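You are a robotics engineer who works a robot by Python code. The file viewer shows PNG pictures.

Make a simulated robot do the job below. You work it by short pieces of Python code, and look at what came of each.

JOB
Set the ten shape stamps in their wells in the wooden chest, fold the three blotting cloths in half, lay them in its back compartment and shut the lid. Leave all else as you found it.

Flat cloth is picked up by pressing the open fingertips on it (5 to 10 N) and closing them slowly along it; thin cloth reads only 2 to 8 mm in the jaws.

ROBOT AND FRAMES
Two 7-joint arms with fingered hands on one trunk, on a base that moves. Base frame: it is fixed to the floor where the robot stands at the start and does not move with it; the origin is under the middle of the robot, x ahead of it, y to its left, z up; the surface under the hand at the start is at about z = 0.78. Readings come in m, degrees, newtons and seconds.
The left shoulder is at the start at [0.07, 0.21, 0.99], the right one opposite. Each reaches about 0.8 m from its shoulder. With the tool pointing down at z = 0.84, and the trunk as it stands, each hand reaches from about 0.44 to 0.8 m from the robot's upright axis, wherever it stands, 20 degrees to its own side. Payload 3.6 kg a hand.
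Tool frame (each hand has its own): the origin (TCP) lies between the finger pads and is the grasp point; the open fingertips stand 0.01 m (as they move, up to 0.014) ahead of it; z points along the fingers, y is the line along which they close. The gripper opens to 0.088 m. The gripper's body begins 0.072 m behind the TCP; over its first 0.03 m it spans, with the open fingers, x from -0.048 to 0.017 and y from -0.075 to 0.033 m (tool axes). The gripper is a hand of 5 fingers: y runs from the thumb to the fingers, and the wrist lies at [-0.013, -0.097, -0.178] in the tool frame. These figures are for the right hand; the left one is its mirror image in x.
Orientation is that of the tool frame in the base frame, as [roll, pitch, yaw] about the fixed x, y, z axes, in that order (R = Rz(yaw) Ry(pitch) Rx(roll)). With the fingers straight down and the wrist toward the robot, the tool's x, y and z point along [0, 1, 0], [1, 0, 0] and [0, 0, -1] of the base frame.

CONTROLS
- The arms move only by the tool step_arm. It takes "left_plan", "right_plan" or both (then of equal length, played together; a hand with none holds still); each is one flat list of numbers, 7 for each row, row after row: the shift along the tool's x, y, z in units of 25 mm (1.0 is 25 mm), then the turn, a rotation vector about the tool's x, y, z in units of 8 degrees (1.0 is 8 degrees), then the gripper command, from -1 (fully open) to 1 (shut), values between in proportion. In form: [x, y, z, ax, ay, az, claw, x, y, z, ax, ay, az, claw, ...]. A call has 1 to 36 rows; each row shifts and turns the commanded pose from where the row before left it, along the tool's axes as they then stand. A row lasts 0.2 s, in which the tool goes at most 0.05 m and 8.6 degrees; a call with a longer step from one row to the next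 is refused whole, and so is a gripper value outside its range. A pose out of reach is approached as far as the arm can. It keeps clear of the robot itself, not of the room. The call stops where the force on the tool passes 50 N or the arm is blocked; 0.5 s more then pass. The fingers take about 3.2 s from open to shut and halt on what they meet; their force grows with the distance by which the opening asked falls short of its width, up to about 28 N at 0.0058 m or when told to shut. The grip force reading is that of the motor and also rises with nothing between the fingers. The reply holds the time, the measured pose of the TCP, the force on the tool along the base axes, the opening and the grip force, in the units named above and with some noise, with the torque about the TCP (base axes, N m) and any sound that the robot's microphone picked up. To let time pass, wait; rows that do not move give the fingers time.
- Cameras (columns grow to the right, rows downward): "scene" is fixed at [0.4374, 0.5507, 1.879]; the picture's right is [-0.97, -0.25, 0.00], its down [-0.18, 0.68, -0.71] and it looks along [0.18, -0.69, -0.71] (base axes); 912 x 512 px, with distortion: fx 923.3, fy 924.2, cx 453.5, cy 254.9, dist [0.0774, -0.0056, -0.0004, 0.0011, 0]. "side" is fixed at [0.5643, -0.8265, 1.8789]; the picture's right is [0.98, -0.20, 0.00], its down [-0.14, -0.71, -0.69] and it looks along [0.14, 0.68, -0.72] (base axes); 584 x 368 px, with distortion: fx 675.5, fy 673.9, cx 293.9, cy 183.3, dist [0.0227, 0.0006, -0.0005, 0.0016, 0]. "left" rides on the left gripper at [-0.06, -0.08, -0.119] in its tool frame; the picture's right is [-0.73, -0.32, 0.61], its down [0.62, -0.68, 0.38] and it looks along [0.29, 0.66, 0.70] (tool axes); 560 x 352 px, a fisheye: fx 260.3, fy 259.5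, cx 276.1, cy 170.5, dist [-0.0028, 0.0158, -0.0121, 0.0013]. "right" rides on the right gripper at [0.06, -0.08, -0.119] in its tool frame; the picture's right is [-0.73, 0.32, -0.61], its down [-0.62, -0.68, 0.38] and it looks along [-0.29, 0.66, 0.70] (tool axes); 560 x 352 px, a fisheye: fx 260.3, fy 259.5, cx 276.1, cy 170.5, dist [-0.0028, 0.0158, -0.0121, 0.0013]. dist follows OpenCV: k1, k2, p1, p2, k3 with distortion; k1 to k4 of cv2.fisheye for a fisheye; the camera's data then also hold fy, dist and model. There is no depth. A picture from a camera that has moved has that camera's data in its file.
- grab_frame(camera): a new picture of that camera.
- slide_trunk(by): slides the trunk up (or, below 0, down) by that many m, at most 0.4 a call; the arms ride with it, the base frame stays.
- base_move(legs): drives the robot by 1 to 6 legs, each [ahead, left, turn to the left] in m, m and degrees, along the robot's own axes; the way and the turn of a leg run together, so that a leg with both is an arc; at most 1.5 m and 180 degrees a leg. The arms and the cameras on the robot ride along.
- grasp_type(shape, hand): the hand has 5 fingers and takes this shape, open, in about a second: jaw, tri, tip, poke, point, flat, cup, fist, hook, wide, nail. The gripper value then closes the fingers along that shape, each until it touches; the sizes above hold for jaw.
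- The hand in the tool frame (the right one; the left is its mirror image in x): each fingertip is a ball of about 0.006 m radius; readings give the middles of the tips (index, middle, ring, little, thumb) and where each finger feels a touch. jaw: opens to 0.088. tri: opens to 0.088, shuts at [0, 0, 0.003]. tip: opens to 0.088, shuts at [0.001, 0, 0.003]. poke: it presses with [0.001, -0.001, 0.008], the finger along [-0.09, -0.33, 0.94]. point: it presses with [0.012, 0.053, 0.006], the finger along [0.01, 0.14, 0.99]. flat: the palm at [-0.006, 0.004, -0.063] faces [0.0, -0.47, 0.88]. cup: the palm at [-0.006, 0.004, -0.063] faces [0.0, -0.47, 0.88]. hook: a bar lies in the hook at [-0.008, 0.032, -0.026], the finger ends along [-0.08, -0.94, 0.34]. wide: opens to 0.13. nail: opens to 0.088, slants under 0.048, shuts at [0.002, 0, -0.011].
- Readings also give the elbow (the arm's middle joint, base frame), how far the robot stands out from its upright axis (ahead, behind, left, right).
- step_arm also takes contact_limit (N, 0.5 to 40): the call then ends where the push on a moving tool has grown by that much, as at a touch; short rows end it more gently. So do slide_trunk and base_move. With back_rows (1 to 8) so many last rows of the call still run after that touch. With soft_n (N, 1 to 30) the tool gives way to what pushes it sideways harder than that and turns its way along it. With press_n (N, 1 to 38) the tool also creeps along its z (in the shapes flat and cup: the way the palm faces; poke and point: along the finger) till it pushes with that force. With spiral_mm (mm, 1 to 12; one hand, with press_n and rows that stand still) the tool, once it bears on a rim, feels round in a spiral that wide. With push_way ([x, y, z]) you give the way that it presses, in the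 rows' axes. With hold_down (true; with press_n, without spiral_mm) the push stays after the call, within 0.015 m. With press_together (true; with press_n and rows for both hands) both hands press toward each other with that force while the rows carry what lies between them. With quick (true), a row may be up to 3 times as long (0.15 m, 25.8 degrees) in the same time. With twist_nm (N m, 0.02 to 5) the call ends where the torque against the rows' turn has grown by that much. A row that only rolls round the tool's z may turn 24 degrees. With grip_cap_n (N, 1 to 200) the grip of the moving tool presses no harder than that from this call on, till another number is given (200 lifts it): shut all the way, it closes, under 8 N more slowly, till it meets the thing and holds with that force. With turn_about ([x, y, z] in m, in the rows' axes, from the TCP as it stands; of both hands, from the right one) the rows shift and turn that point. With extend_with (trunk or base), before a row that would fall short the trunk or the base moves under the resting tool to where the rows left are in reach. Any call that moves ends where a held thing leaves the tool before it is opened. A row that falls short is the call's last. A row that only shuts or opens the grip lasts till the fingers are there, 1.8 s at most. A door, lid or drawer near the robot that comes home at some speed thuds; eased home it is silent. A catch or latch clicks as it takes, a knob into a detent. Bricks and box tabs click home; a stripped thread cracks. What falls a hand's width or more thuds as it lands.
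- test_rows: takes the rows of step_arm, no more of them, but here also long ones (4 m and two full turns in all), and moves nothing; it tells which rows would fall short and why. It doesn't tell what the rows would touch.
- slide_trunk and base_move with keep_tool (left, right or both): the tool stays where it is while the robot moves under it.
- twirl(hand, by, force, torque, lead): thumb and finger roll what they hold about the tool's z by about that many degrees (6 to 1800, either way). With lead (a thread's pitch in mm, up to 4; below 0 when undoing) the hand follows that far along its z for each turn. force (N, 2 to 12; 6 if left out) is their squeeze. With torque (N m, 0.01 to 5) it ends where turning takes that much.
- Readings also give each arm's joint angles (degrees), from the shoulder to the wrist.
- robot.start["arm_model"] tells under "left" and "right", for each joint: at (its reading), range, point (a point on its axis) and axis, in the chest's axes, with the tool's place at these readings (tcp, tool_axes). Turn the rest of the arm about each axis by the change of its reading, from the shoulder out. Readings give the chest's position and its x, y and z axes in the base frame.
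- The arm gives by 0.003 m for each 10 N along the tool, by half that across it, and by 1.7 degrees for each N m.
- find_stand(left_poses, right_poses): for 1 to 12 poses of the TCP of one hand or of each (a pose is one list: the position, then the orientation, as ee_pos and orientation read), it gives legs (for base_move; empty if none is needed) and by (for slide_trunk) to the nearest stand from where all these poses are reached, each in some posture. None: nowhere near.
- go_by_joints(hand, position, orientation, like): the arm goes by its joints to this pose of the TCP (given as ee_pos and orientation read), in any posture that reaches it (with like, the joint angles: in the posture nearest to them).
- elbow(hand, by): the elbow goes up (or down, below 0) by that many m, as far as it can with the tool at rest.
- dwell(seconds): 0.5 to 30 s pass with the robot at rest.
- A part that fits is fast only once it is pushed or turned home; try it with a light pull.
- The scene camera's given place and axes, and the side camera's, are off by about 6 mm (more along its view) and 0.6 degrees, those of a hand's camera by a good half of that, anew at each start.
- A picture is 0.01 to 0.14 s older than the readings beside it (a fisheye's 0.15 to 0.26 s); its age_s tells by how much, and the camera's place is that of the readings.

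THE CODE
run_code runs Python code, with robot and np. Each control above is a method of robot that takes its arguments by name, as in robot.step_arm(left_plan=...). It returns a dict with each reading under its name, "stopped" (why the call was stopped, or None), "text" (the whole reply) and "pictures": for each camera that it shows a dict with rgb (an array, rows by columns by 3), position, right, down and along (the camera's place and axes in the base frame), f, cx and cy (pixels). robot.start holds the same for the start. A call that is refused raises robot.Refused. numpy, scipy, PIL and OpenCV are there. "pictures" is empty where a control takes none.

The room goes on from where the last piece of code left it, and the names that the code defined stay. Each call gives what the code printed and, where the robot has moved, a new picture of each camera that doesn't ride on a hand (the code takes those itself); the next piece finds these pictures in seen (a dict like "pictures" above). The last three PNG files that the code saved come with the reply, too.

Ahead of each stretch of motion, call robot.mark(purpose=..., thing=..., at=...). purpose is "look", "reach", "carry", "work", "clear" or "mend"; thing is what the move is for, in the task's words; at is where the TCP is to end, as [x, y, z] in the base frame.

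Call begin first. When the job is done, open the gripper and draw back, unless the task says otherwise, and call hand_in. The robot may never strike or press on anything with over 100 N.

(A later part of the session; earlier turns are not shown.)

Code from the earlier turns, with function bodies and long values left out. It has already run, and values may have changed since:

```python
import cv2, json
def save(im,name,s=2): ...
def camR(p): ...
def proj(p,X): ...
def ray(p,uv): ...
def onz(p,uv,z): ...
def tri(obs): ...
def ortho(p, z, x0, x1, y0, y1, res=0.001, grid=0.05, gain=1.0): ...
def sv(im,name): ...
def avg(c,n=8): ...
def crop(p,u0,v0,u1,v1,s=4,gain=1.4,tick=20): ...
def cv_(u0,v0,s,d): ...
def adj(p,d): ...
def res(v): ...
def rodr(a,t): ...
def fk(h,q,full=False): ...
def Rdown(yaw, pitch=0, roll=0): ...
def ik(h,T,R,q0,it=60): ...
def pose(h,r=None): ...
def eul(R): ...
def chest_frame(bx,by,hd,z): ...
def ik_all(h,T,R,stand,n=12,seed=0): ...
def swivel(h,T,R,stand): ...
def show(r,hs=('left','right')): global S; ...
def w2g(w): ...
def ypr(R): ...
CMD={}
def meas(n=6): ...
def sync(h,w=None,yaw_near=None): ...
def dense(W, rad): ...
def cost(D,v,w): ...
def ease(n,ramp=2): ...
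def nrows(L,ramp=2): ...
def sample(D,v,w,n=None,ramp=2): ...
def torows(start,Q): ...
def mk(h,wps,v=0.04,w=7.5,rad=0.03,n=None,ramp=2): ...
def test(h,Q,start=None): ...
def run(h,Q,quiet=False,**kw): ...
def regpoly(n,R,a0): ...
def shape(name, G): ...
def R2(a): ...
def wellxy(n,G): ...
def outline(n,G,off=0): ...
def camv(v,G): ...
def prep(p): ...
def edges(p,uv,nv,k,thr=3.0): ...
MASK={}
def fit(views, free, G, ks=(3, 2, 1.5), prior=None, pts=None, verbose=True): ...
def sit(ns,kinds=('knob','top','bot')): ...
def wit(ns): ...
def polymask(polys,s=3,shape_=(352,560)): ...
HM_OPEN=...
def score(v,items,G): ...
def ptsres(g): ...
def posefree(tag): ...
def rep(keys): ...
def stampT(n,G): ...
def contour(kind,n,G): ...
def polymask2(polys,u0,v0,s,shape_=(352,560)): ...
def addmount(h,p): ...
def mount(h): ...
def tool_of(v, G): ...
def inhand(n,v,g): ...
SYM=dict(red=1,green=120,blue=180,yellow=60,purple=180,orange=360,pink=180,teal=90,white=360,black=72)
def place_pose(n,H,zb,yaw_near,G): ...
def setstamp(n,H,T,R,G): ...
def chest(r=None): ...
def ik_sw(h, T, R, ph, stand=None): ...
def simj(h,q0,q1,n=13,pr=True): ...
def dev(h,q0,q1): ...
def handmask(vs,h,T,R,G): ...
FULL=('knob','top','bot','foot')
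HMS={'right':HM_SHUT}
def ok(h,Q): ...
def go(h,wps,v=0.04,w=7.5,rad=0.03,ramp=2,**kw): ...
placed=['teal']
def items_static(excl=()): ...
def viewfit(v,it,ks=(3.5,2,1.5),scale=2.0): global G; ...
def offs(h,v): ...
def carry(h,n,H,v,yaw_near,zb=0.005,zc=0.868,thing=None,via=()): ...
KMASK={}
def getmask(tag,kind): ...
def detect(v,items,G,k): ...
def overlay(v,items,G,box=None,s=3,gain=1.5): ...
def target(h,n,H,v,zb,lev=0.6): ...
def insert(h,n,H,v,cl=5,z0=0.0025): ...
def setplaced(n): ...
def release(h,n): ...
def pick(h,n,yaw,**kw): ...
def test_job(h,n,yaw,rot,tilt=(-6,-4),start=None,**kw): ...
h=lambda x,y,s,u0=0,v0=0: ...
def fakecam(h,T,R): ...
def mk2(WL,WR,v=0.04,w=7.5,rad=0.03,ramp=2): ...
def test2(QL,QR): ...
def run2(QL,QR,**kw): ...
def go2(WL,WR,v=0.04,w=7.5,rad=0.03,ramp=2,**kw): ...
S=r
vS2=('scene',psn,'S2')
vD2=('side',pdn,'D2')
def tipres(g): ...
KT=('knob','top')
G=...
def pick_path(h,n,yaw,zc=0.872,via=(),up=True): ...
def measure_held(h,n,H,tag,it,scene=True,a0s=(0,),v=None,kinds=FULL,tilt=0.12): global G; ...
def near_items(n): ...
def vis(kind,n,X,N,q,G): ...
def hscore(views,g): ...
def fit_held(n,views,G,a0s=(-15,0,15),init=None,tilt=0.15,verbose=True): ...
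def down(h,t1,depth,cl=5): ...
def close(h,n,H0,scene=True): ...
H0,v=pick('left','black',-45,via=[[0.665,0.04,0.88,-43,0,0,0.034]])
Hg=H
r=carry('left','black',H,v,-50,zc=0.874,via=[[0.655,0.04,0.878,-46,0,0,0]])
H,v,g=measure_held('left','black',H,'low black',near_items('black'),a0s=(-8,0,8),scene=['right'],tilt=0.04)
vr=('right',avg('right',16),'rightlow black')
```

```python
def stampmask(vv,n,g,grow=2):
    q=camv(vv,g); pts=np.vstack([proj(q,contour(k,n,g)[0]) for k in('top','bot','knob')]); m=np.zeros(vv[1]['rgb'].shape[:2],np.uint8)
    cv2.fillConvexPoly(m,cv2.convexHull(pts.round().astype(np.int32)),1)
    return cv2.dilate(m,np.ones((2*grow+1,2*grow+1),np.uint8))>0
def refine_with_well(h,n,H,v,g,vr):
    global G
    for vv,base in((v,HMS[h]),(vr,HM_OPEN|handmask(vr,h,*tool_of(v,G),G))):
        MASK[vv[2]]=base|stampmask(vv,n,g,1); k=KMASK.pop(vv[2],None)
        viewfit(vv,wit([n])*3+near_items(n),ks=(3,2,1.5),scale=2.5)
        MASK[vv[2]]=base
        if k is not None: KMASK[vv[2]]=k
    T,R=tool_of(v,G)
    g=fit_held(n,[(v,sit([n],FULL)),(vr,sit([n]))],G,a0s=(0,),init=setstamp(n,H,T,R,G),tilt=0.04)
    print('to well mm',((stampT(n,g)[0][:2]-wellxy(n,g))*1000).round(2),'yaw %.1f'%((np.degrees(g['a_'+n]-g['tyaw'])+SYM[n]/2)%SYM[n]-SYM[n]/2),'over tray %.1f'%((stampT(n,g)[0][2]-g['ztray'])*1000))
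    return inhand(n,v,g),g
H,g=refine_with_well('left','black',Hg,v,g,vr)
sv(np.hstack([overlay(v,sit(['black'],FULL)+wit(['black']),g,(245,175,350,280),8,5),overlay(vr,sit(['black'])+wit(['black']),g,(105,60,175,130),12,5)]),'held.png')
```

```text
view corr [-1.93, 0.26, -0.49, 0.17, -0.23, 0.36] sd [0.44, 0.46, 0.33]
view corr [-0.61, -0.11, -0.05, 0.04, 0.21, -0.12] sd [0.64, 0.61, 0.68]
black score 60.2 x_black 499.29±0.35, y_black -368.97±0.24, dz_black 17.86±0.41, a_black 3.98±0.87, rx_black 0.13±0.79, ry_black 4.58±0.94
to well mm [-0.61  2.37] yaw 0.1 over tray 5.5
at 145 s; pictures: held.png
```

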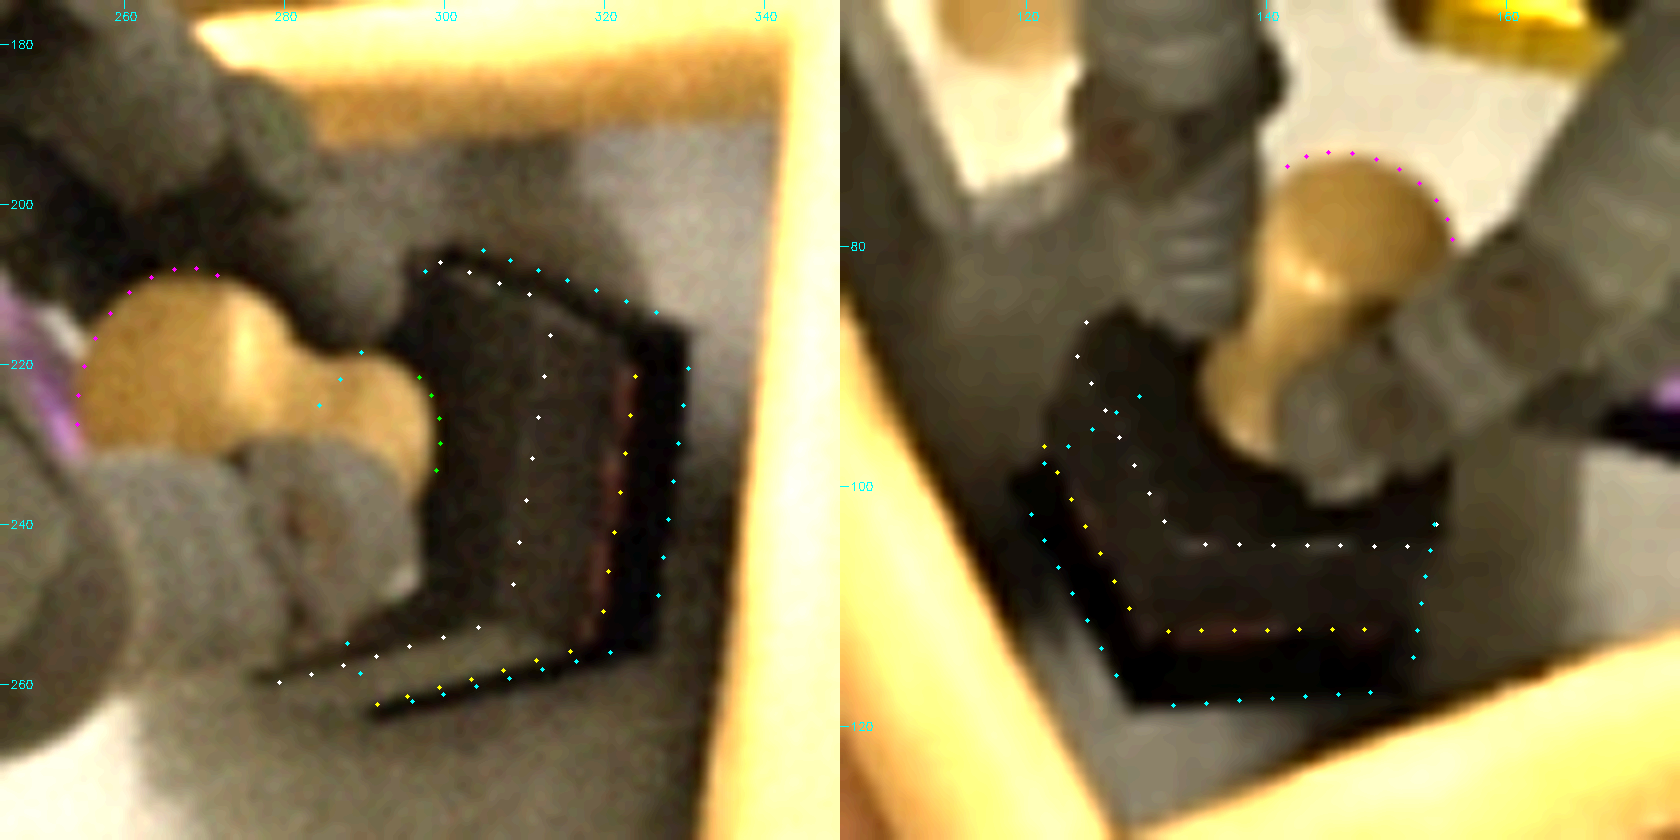

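```python
r=down('left',CMD['left']+[0.0003,-0.002,0,0,0,0,0],0.0055+0.007)
H,v,g=measure_held('left','black',H,'in black',near_items('black'),kinds=('knob','top','foot'),scene=['right'],tilt=0.04)
vr=('right',avg('right',12),'rightin black')
sv(np.hstack([overlay(v,sit(['black'],KT)+wit(['black']),g,(245,175,350,280),6,5),overlay(vr,sit(['black'],KT)+wit(['black']),g,(105,60,175,130),9,5)]),'held.png')
for yaw,rot in [(-10,-30),(-15,-25),(-5,-30)]: print('red',yaw,rot,test_job('left','red',yaw,rot,tilt=(-3,3),via=[[0.65,0.02,0.885,yaw,0,0,0.034]]))
```

```text
left t 146.5 [ 0.4999 -0.3741  0.817 ] yaw -50.7 z-axis [-0.015 -0.003 -1.   ] F [-0.6, -0.1, 1.3] w 0.0059 ff 3.9 q [57.6, -1.8, -91.7, 85.1, 26.6, -65.6, 60.9] elb [0.493, 0.0, 1.028]
  err mm [-1.5  0.3  0.7] deg [-0.09 -0.09 -0.03] rows 5
   ["left joints allow a turn about the tool's z of: [100.0, -50.0]"]
view corr [-1.6, 0.9, 0.34, 0.14, -0.02, 0.05] sd [0.39, 0.45, 0.45]
view corr [-0.47, 0.4, -0.42, 0.06, 0.18, -0.13] sd [0.58, 0.58, 0.61]
black score 42.4 x_black 500.77±0.56, y_black -370.00±0.41, dz_black 5.35±0.43, a_black 4.79±1.26, rx_black 0.86±1.04, ry_black 3.16±1.37
in hand [ 1.6 -2.4 25.4] lean [1.1 2.2] change [-0.2  1.3 -1. ]  to well mm [0.86 1.34] yaw 0.9 over tray -7.0
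red -10 -30 15+10 every row is in reach
red -15 -25 15+10 every row is in reach
red -5 -30 15+10 every row is in reach
at 147 s; pictures: scene, side, held.png
```

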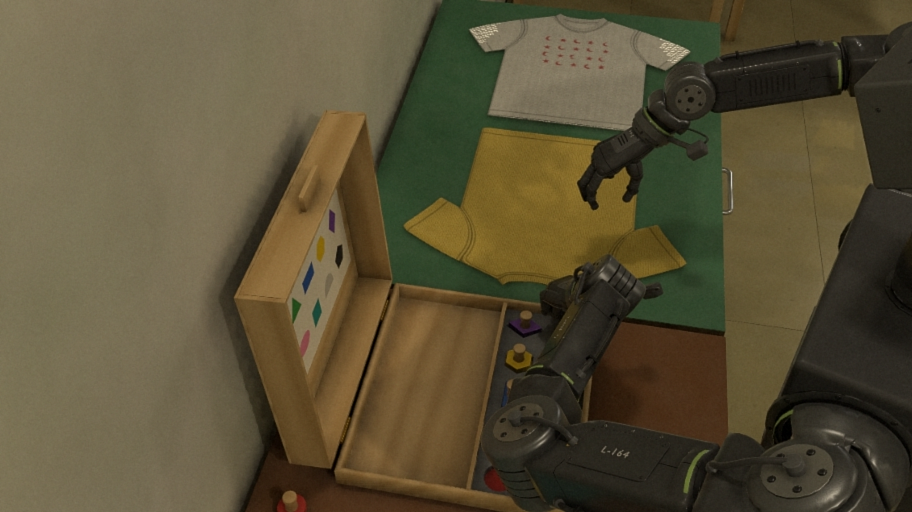

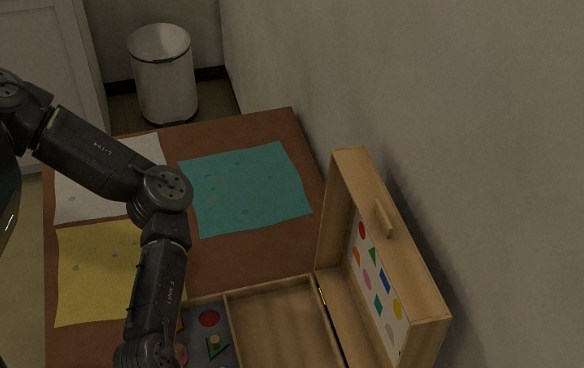

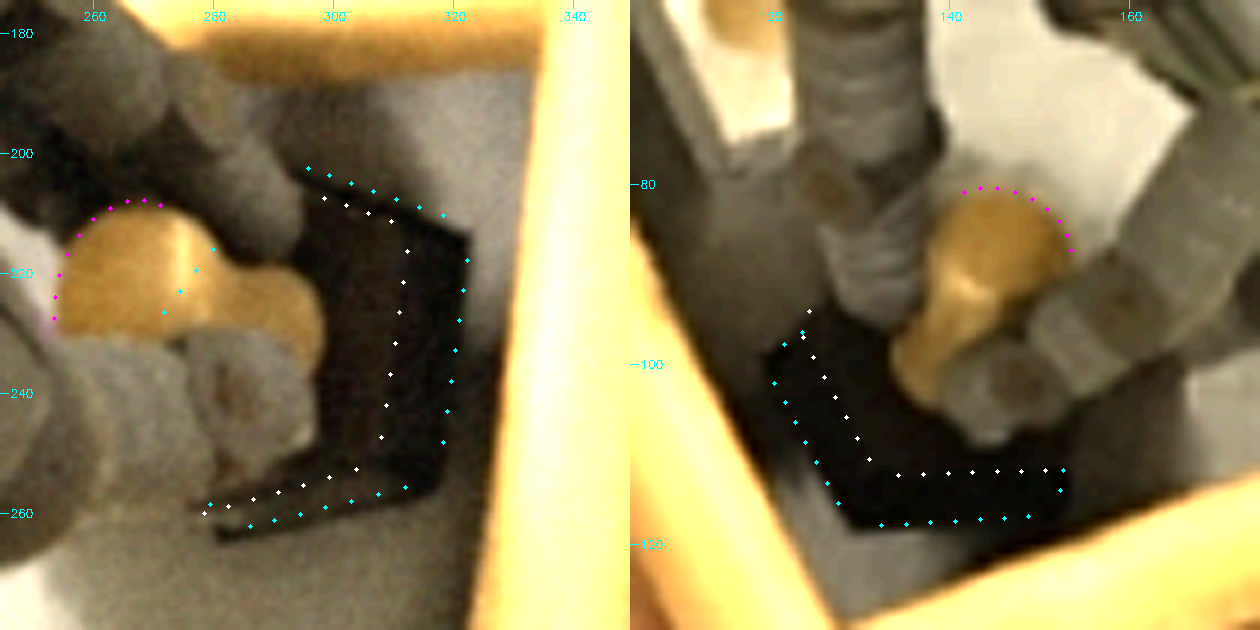

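```python
release('left','black')
H0,v=pick('left','red',-12,via=[[0.66,0.012,0.88,-14,0,0,0.034]])
assert np.hypot(*H0[0][:2])<0.004
H,v,g=close('left','red',H0,scene=['scene']); Hg=H
```

```text
left t 148.4 [ 0.5005 -0.3739  0.8167] yaw -50.6 z-axis [-0.014 -0.002 -1.   ] F [0.0, 0.0, 0.4] w 0.0251 ff 0.0 q [57.6, -1.8, -91.7, 85.1, 26.6, -65.6, 60.9] elb [0.493, -0.0, 1.027]
  err mm [-0.9  0.5  0.4] deg [-0.02 -0.16  0.07] rows 1
   ["left joints allow a turn about the tool's z of: [100.0, -50.0]"]
left t 153.2 [0.7958 0.0036 0.8116] yaw -12.3 z-axis [-0.001  0.004 -1.   ] F [0.1, 0.0, 0.3] w 0.0316 ff 0.1 q [73.4, 44.5, -102.0, 80.4, 44.2, -42.1, 65.1] elb [0.525, 0.233, 1.118]
  err mm [-0.7  0.4  0.5] deg [ 0.22  0.06 -0.3 ] rows 21
   ["left joints allow a turn about the tool's z of: [20.0, -100.0]"]
view corr [-0.99, 0.19, -0.69, 0.06, 0.05, -0.01] sd [0.4, 0.43, 0.61]
knob in tool [-1.4  0.8 26.1]
left t 155.0 [0.7959 0.0036 0.8117] yaw -12.3 z-axis [ 0.001  0.005 -1.   ] F [0.2, -0.1, 0.4] w 0.0062 ff 4.3 q [73.4, 44.5, -102.0, 80.4, 44.1, -42.1, 65.1] elb [0.525, 0.233, 1.118]
  err mm [-0.6  0.4  0.6] deg [ 0.29 -0.06 -0.3 ] rows 1
   ["left joints allow a turn about the tool's z of: [20.0, -100.0]"]
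[[-0.0077, 0.0065, 0.004], [0.0066, 0.0073, 0.004], [0.021, -0.0055, -0.0511], [0.0312, -0.0059, -0.0553], [-0.0004, -0.0137, 0.002]] [[-0.0047, 0.0043, 0.0042], [0.004, 0.0056, 0.0034], None, None, [-0.0001, -0.0078, 0.0011]]
view corr [0.0, 0.0, 0.0, 0.0, 0.0, 0.0] sd [0.8, 0.8, 0.8]
red score 37.2 x_red 792.59±0.51, y_red 1.67±0.32, dz_red 1.33±0.89, a_red -12.53±21.89, rx_red -2.98±0.86, ry_red 0.47±1.11
in hand [-2.6 -2.5 23.8] lean [ 3.3 -0.2] change [-3.4 -3.2 10.5]  to well mm [244.97 106.69] yaw -0.4 over tray -11.0
at 155 s; pictures: scene, side, pre.png, held.png, grip.png
```

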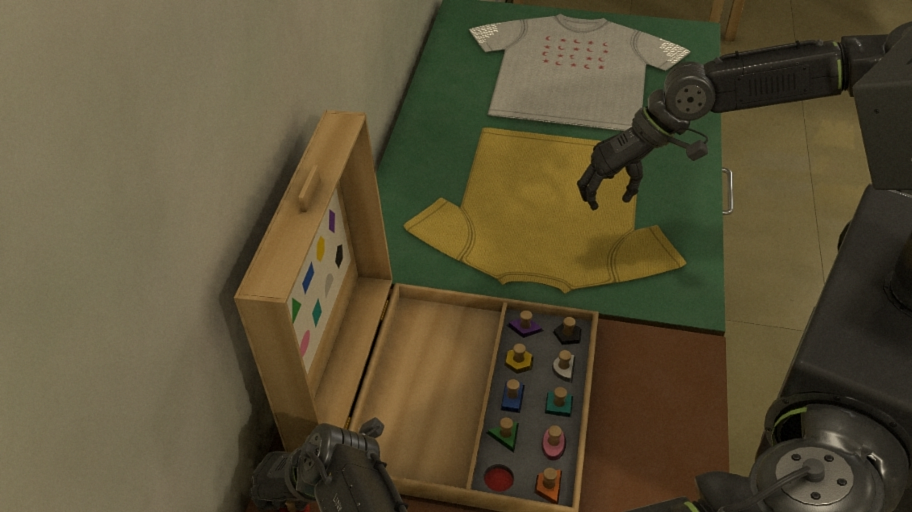

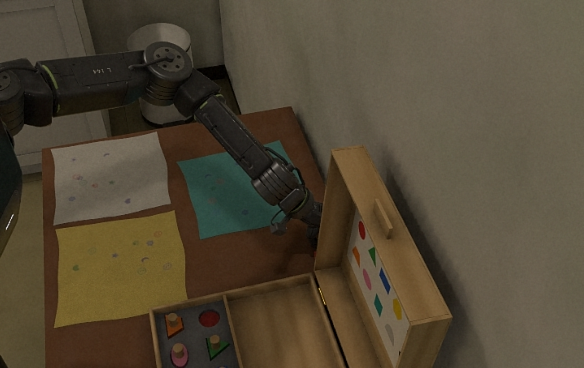

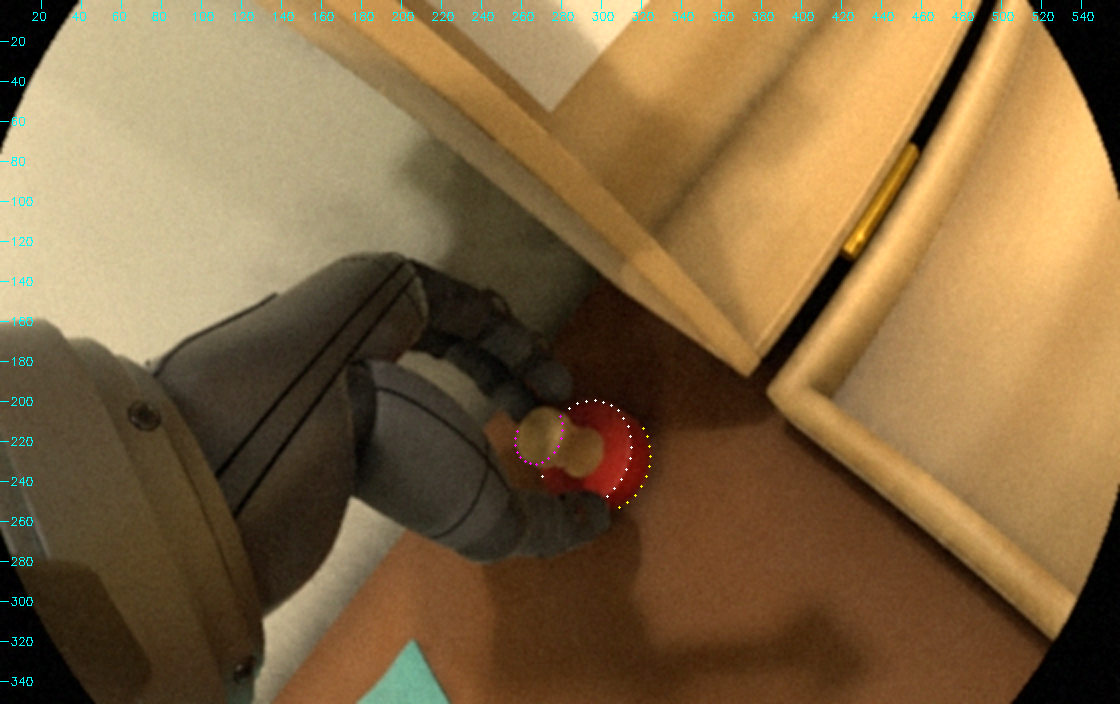

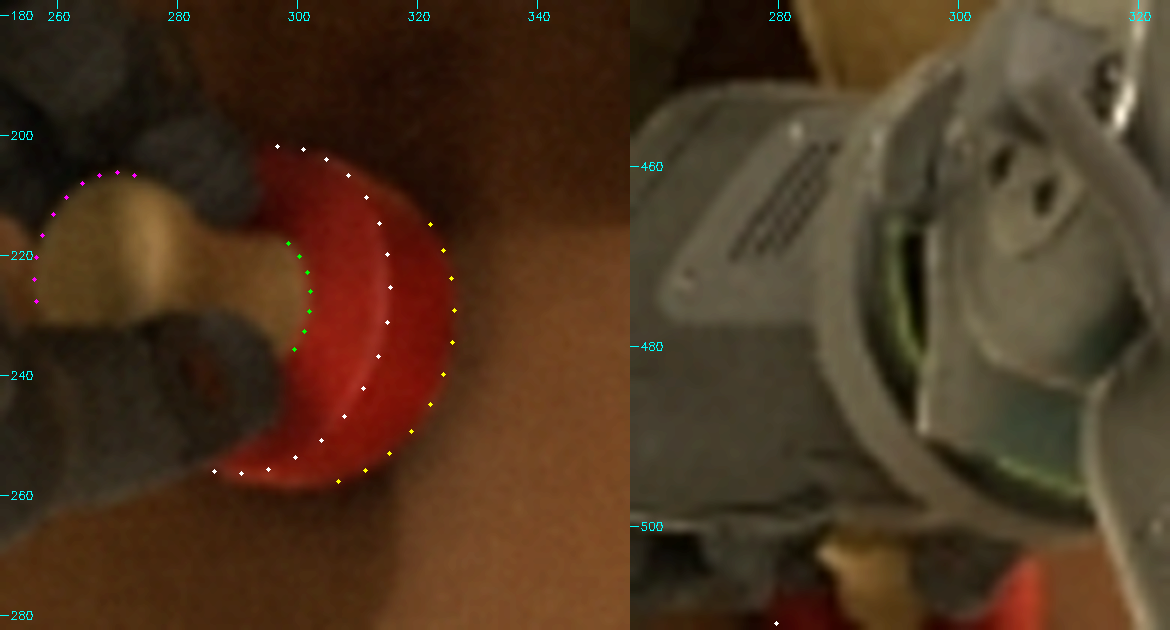

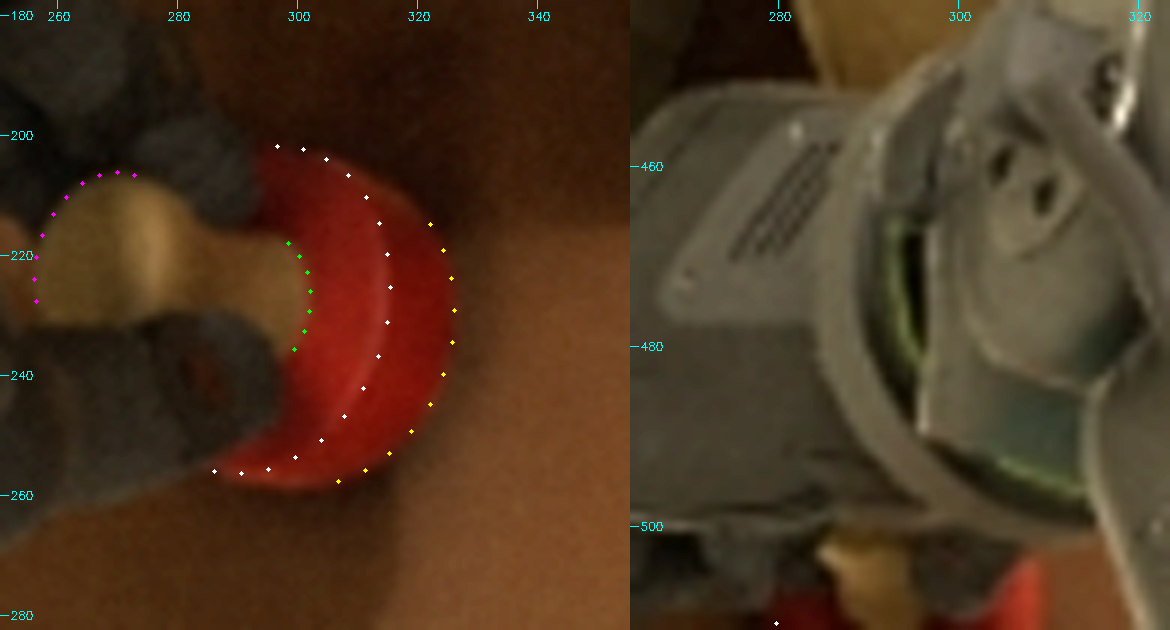

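```python
H=(np.array([-0.0018,-0.002,0.0255]),H[1])
r=carry('left','red',H,v,-40,zc=0.868,via=[[0.67,0.0,0.872,-20,0,1,0]]); print(r['left_fingertips'],r.get('left_touch'))
H,v,g=measure_held('left','red',H,'low red',near_items('red'),a0s=(0,),scene=['side','scene'],tilt=0.04)
```

```text
to [  0.5499  -0.1063   0.8291 -39.9228   0.1985   3.2661]
left t 158.6 [ 0.5487 -0.1054  0.8296] yaw -40.2 z-axis [ 0.032  0.046 -0.998] F [-0.1, -0.3, 0.5] w 0.007 ff 4.5 q [70.5, 44.0, -108.7, 126.5, 20.1, -64.6, 77.5] elb [0.521, 0.233, 1.104]
  err mm [-1.2  0.9  0.5] deg [ 0.01  0.12 -0.27] rows 15
   ["left joints allow a turn about the tool's z of: [50.0, -20.0]"]
[[-0.0068, 0.0065, 0.0028], [0.0084, 0.0082, 0.0027], [0.0202, -0.0037, -0.0529], [0.0313, -0.0066, -0.0583], [-0.0004, -0.0137, 0.002]] [[-0.0041, 0.0041, 0.0033], [0.0051, 0.0051, 0.002], None, None, [0.0004, -0.008, 0.0004]]
view corr [-1.51, -1.28, -2.39, -0.04, 0.1, 0.14] sd [0.25, 0.26, 0.18]
red score 54.7 x_red 546.24±0.42, y_red -104.45±0.32, dz_red 20.06±0.44, a_red -39.36±17.73, rx_red -0.37±0.83, ry_red 3.99±1.30
in hand [-1.8 -2.5 26. ] lean [6.1 2.6] change [ 2.9 -2.8 -0.8]  to well mm [-1.38  0.57] yaw -0.2 over tray 7.7
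at 159 s; pictures: scene, side, held.png
```

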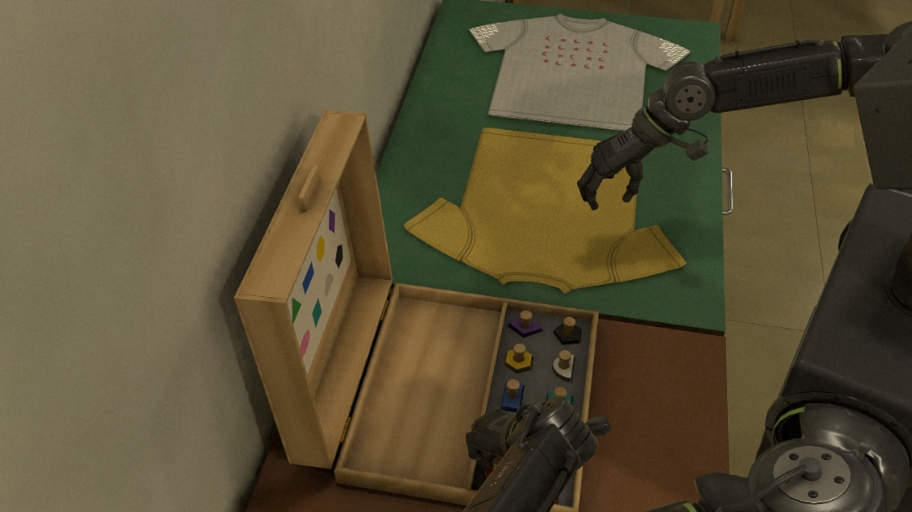

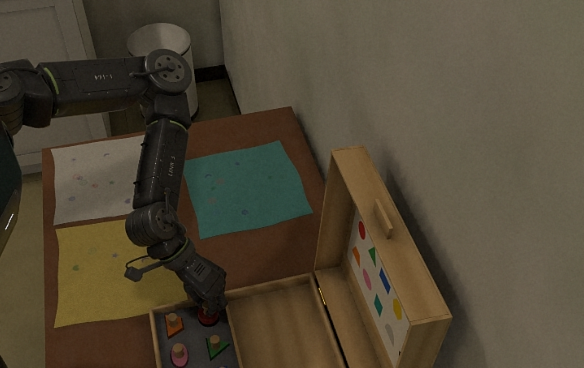

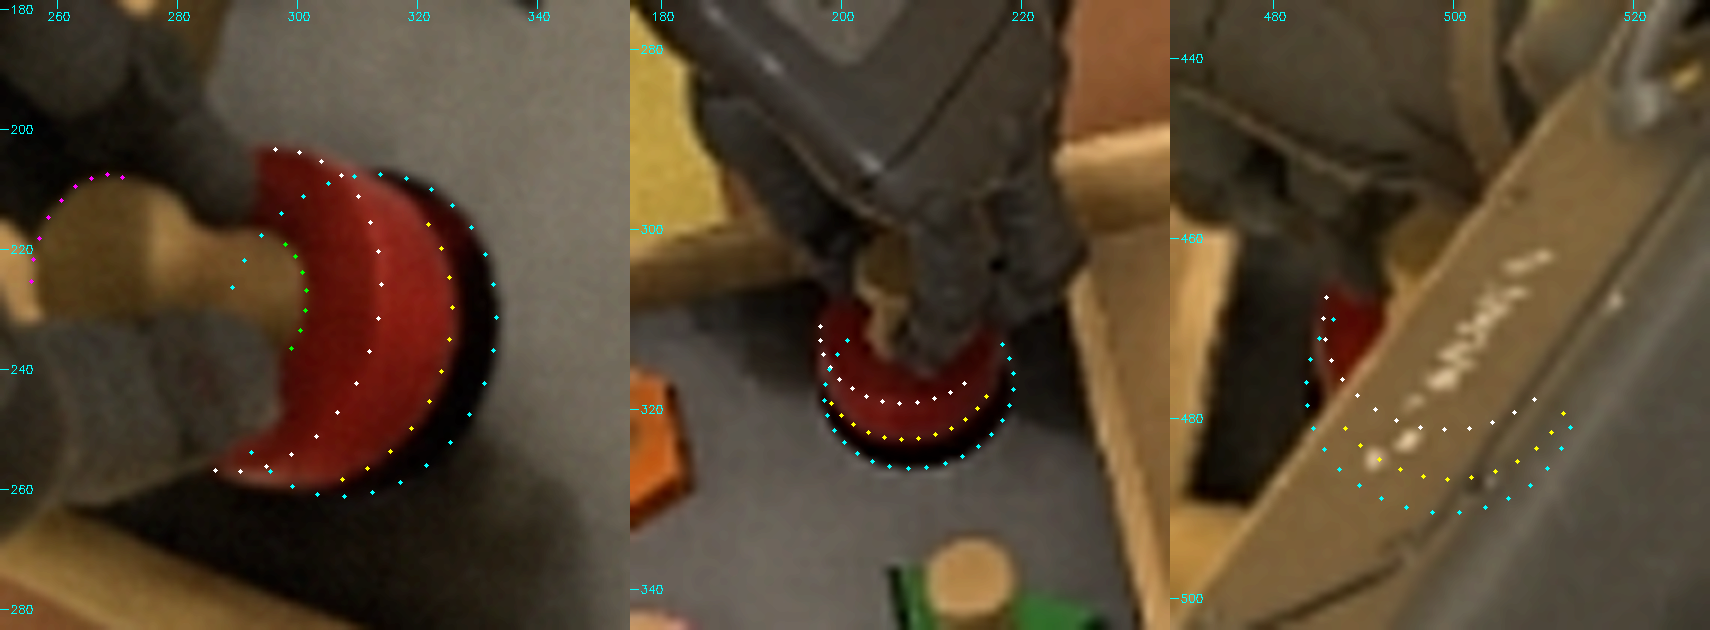

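```python
r=down('left',CMD['left']+[0.0014,-0.0005,0,0,0,0,0],0.0072+0.0066)
H,v,g=measure_held('left','red',H,'in red',near_items('red'),kinds=('knob','top','foot'),scene=['side'],tilt=0.04)
```

```text
left t 160.1 [ 0.5497 -0.1062  0.8162] yaw -40.2 z-axis [ 0.032  0.046 -0.998] F [-0.7, -0.1, 1.8] w 0.0073 ff 4.9 q [68.7, 43.4, -108.9, 124.4, 18.2, -63.4, 77.8] elb [0.52, 0.23, 1.096]
  err mm [-1.6  0.6  0.9] deg [ 0.01  0.12 -0.27] rows 5
   ["left joints allow a turn about the tool's z of: [50.0, -20.0]"]
view corr [-1.15, -0.98, -1.95, -0.0, 0.07, 0.03] sd [0.23, 0.22, 0.17]
red score 27.9 x_red 545.71±0.73, y_red -104.97±0.48, dz_red 8.33±0.68, a_red -35.02±22.96, rx_red -0.40±1.07, ry_red 2.97±1.91
in hand [-2.6 -3.5 23.8] lean [5.5 1.8] change [-0.4  0.8 -4.4]  to well mm [-1.91  0.05] yaw 0.1 over tray -4.0
at 160 s; pictures: scene, side, held.png
```

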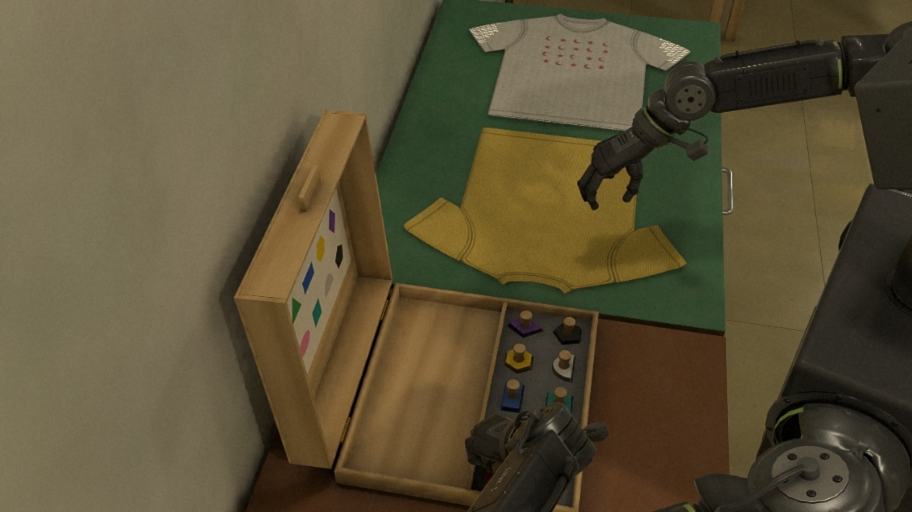

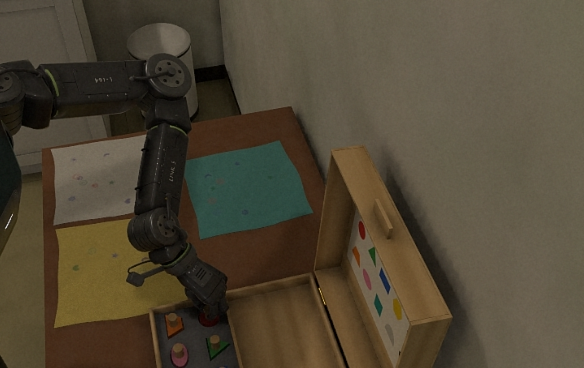

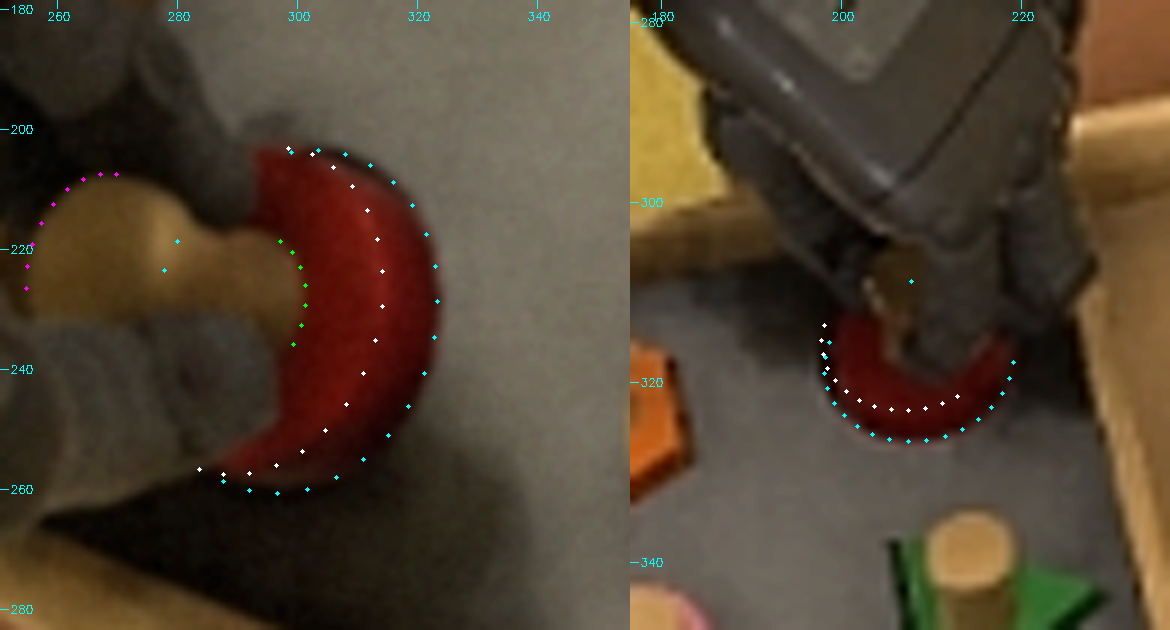

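```python
def cam_now(c,n=6):
    return camv((c,avg(c,n),'none'),G)
qn=cam_now('side',10)
def orth(q,z,x0,x1,y0,y1,res=0.0006,gain=1.6,grid=0.05): return ortho(q,z,x0,x1,y0,y1,res,grid,gain)
sv(np.vstack([orth(qn,0.788,0.505,0.83,-0.1,0.5),orth(camv(vD2,G),0.788,0.2,0.52,-0.1,0.5)]),'a.png')
sv(orth(camv(vS2,G),0.812,0.56,0.81,-0.43,-0.02,0.0004,grid=0.02),'b.png')
```

```text
at 160 s; pictures: a.png, b.png
```

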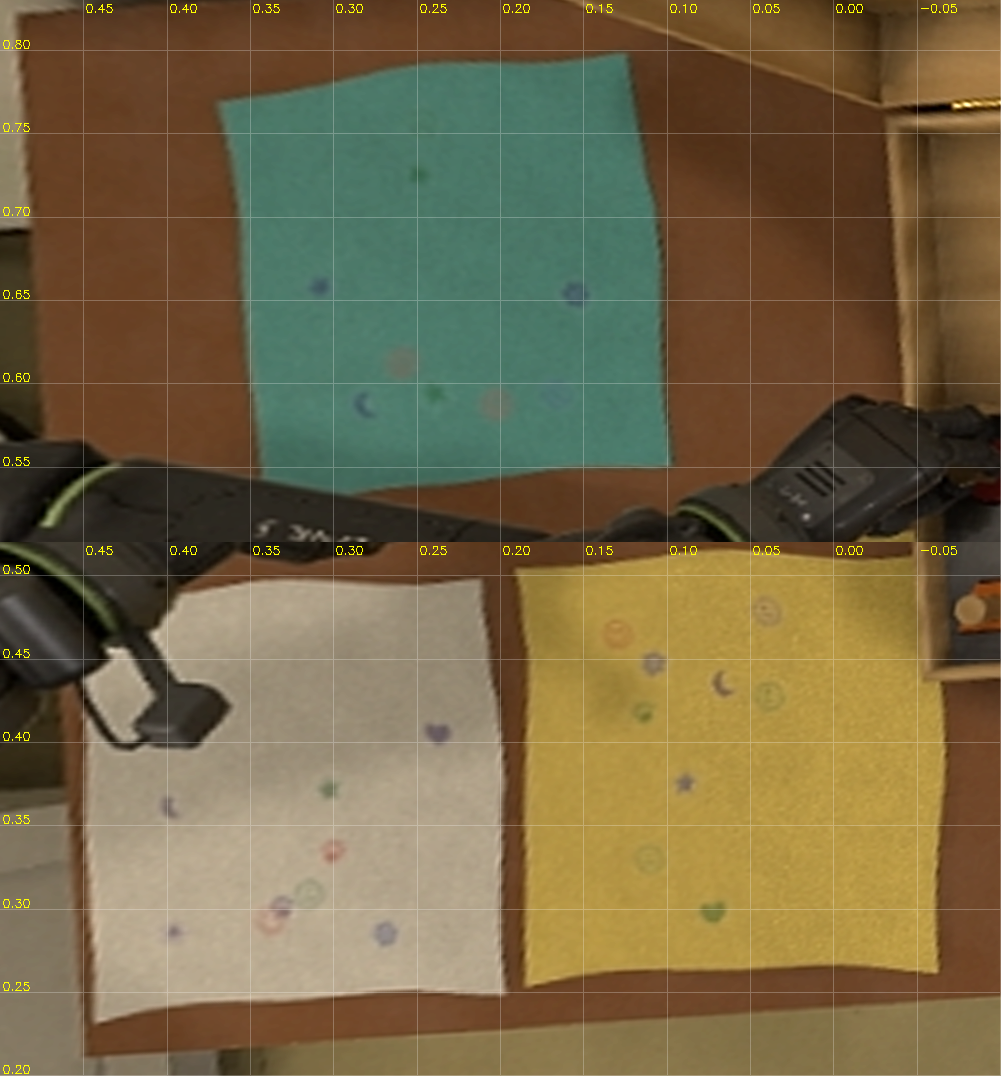

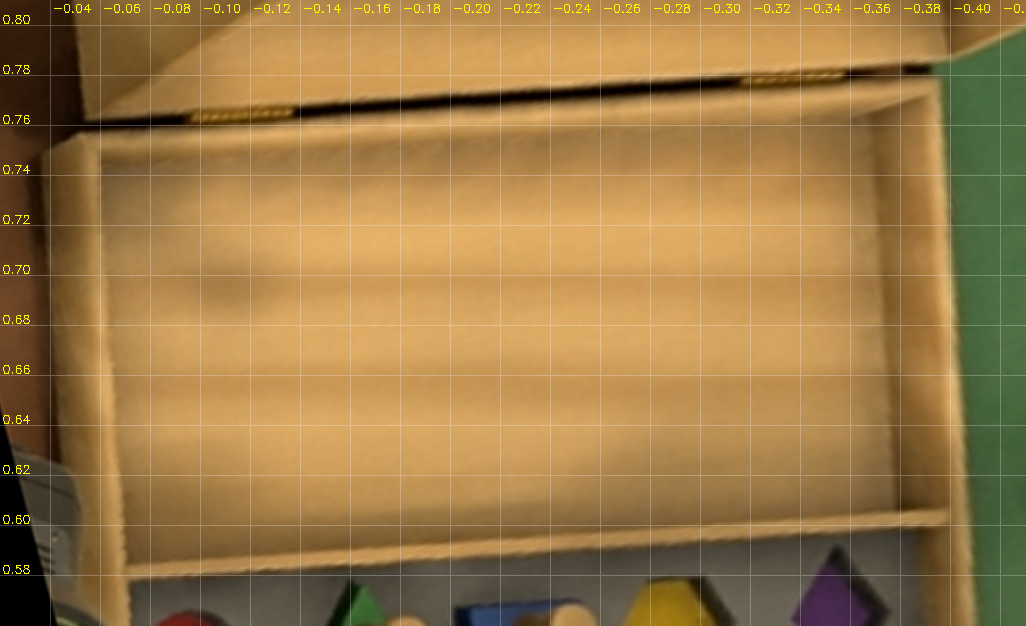

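```python
release('left','red')
c=CMD['left']
r=go('left',[np.r_[c[:2],0.87,c[3]+2,0,1,0.03],[c[0]+0.02,c[1]+0.025,0.91,-24,0,0,0.046]],v=0.035,ramp=1)
robot.mark(purpose='reach',thing='teal blotting cloth',at=[0.652,0.326,0.797])
def base_to(x,y,hd,via=(),**kw):
    c,Rc=chest(); bx,by,bh=S['robot x, y, heading']
    bh=np.degrees(np.arctan2(Rc[1,0],Rc[0,0])); legs=[]
    for X,Y,Hd in list(via)+[(x,y,hd)]:
        d=R2(-np.radians(bh))@np.array([X-bx,Y-by]); t=np.radians(Hd-bh)
        if abs(t)>1e-3:  # the way is given along the turning axes: an arc
            A=np.array([[np.sin(t),-(1-np.cos(t))],[1-np.cos(t),np.sin(t)]])/t; d=np.linalg.solve(A,d)
        legs.append([float(d[0]),float(d[1]),float(Hd-bh)]); bx,by,bh=X,Y,Hd
    print('legs',np.round(legs,3).tolist())
    r=robot.base_move(legs=legs,**kw); show(r); print(r['robot x, y, heading'],r['chest position'])
    for h in('left','right'): sync(h)
    return r
r=base_to(0.06,0.125,3.5)
vS3=('scene',avg('scene',8),'S3'); vD3=('side',avg('side',8),'D3')
fr={}; pri={}
for n in placed:
    for k,s_ in(('x_',.002),('y_',.002),('a_',.05),('dz_',.004)): fr[k+n]=s_; pri[k+n]=G[k+n]
vR4=('right',avg('right',6),'R4'); MASK['R4']=HM_OPEN
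sv(overlay(vS3,sit(placed,KT),G,(470,300,620,512),5),'a.png'); sv(overlay(vR4,sit(placed,KT),G,None,2,2),'b.png')
```

```text
left t 161.7 [ 0.5501 -0.1062  0.8157] yaw -40.2 z-axis [ 0.032  0.046 -0.998] F [-0.2, -0.5, 0.5] w 0.0246 ff 0.0 q [68.7, 43.4, -108.9, 124.4, 18.3, -63.3, 77.8] elb [0.519, 0.23, 1.096]
  err mm [-1.2  0.6  0.4] deg [ 0.01  0.12 -0.27] rows 1
   ["left joints allow a turn about the tool's z of: [50.0, -20.0]"]
left t 163.3 [ 0.5701 -0.081   0.911 ] yaw -24.0 z-axis [-0.  0. -1.] F [-0.4, -0.1, 0.1] w 0.0446 ff 0.2 q [78.1, 49.9, -100.7, 134.6, 32.9, -76.1, 85.7] elb [0.518, 0.257, 1.142]
  err mm [-1.2  0.8  1. ] deg [ 0.  0. -0.] rows 5
   ["left joints allow a turn about the tool's z of: [230.0, -100.0]"]
legs [[-0.093, 0.196, 18.766]]
left t 165.4 [0.4763 0.2613 0.911 ] yaw -5.4 z-axis [ 0.002 -0.    -1.   ] F [0.1, -0.3, 0.2] w 0.0448 ff 0.1 q [78.1, 50.0, -100.8, 134.7, 32.9, -76.1, 85.6] elb [0.319, 0.564, 1.142]
right t 165.4 [ 0.5367 -0.205   0.9291] yaw 43.4 z-axis [ 0.  0. -1.] F [0.4, 0.4, 0.2] w 0.0402 ff 0.1 q [90.2, 86.1, -105.9, 109.5, 99.5, -40.1, -24.3] elb [0.211, -0.385, 1.184]
[0.0611, 0.1245, 3.7] [0.0636, 0.1217, 1.1921]
at 165 s; pictures: scene, side, a.png, b.png
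```

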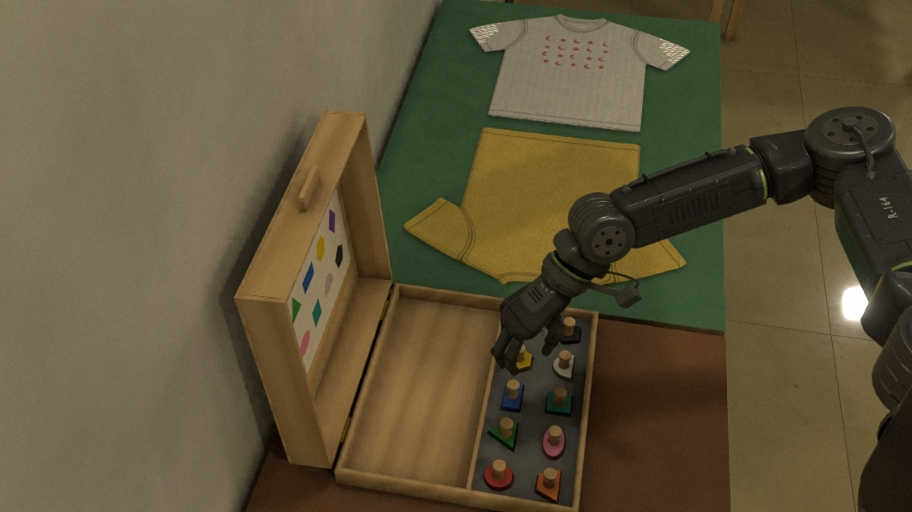

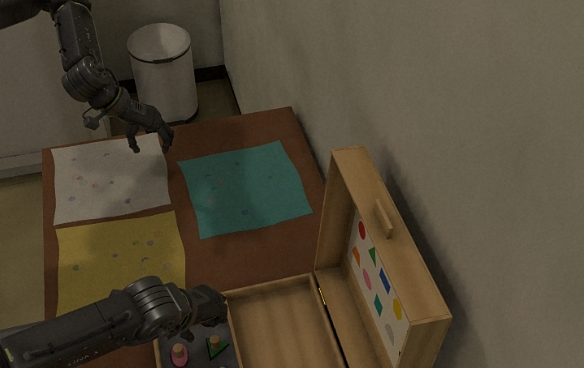

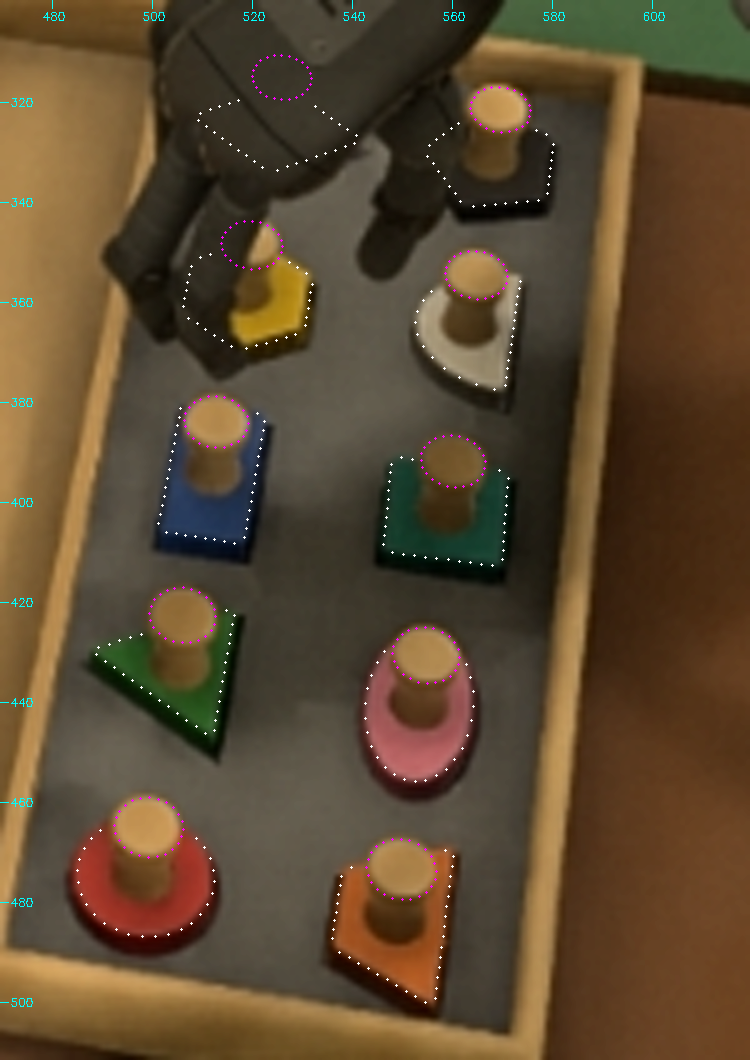

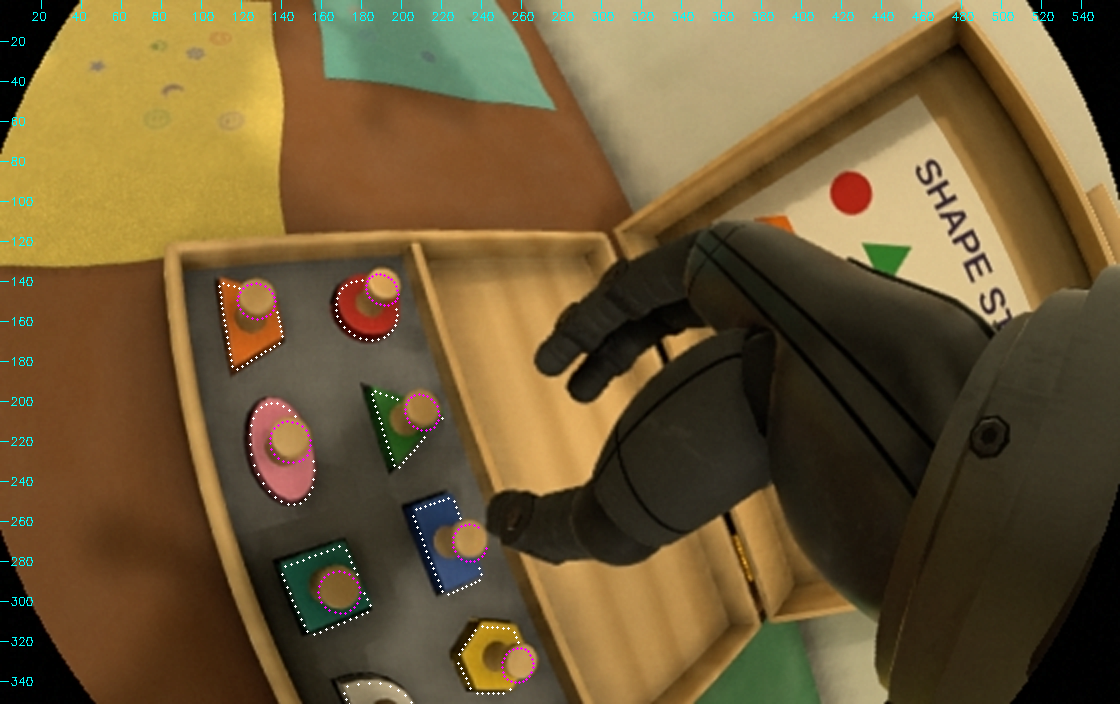

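```python
pl_=np.array([0.652,0.326]); pr_=np.array([0.672,0.139]); yw=6.2; W0=0.05
WL=[[pl_[0]-0.01,pl_[1],0.86,yw,-1.2,0,W0],[*pl_,0.801,yw,-1.2,0,W0]]
WR=[[0.62,0.08,0.90,yw+8,-1.2,0,W0],[pr_[0],pr_[1],0.85,yw,-1.2,0,W0],[*pr_,0.802,yw,-1.2,0,W0]]
robot.mark(purpose='reach',thing='teal blotting cloth',at=[0.652,0.326,0.797])
r=go2(WL,WR,v=0.035)
def look(gain=1.6,box=None):
    a=avg('left',4); b=avg('right',4); sv(np.hstack([crop(a,100,60,460,352,2,gain,0),crop(b,100,60,460,352,2,gain,0)]),'hands.png'); return a,b
a,b=look(); print(r['left_fingertips'],r['right_fingertips'])
sv(crop(avg('side',6),130,90,360,290,5,1.7),'s.png')
```

```text
left t 169.7 [0.6529 0.3255 0.8002] yaw 6.3 z-axis [ 0.022  0.006 -1.   ] F [-0.3, -0.1, 0.7] w 0.0494 ff 0.1 q [69.6, 36.8, -99.4, 85.3, 33.3, -51.8, 77.5] elb [0.354, 0.51, 1.096]
right t 169.7 [0.673  0.138  0.8014] yaw 6.4 z-axis [ 0.021  0.002 -1.   ] F [0.0, 0.6, 0.5] w 0.0478 ff 0.2 q [71.0, 15.1, -101.3, 72.6, 35.9, -54.8, 78.5] elb [0.432, -0.12, 1.088]
  err left [ 0.9 -0.5 -0.8] [ 0.2 -0.1  0.1]
  err right [ 1.  -1.  -0.6] [-0.   0.   0.2]
  rows 15 ["left joints allow a turn about the tool's z of: [30.0, -90.0]", "right joints allow a turn about the tool's z of: [70.0, -40.0]"]
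[[-0.0077, 0.0296, 0.0039], [0.0068, 0.0301, 0.0041], [0.0212, -0.0065, -0.046], [0.0301, -0.0073, -0.0518], [-0.0003, -0.0314, 0.0033]] [[0.0068, 0.0301, 0.004], [-0.0069, 0.0305, 0.0035], [-0.0212, -0.0051, -0.0474], [-0.0307, -0.0062, -0.0521], [-0.0006, -0.0311, 0.002]]
at 170 s; pictures: scene, side, hands.png, s.png
```

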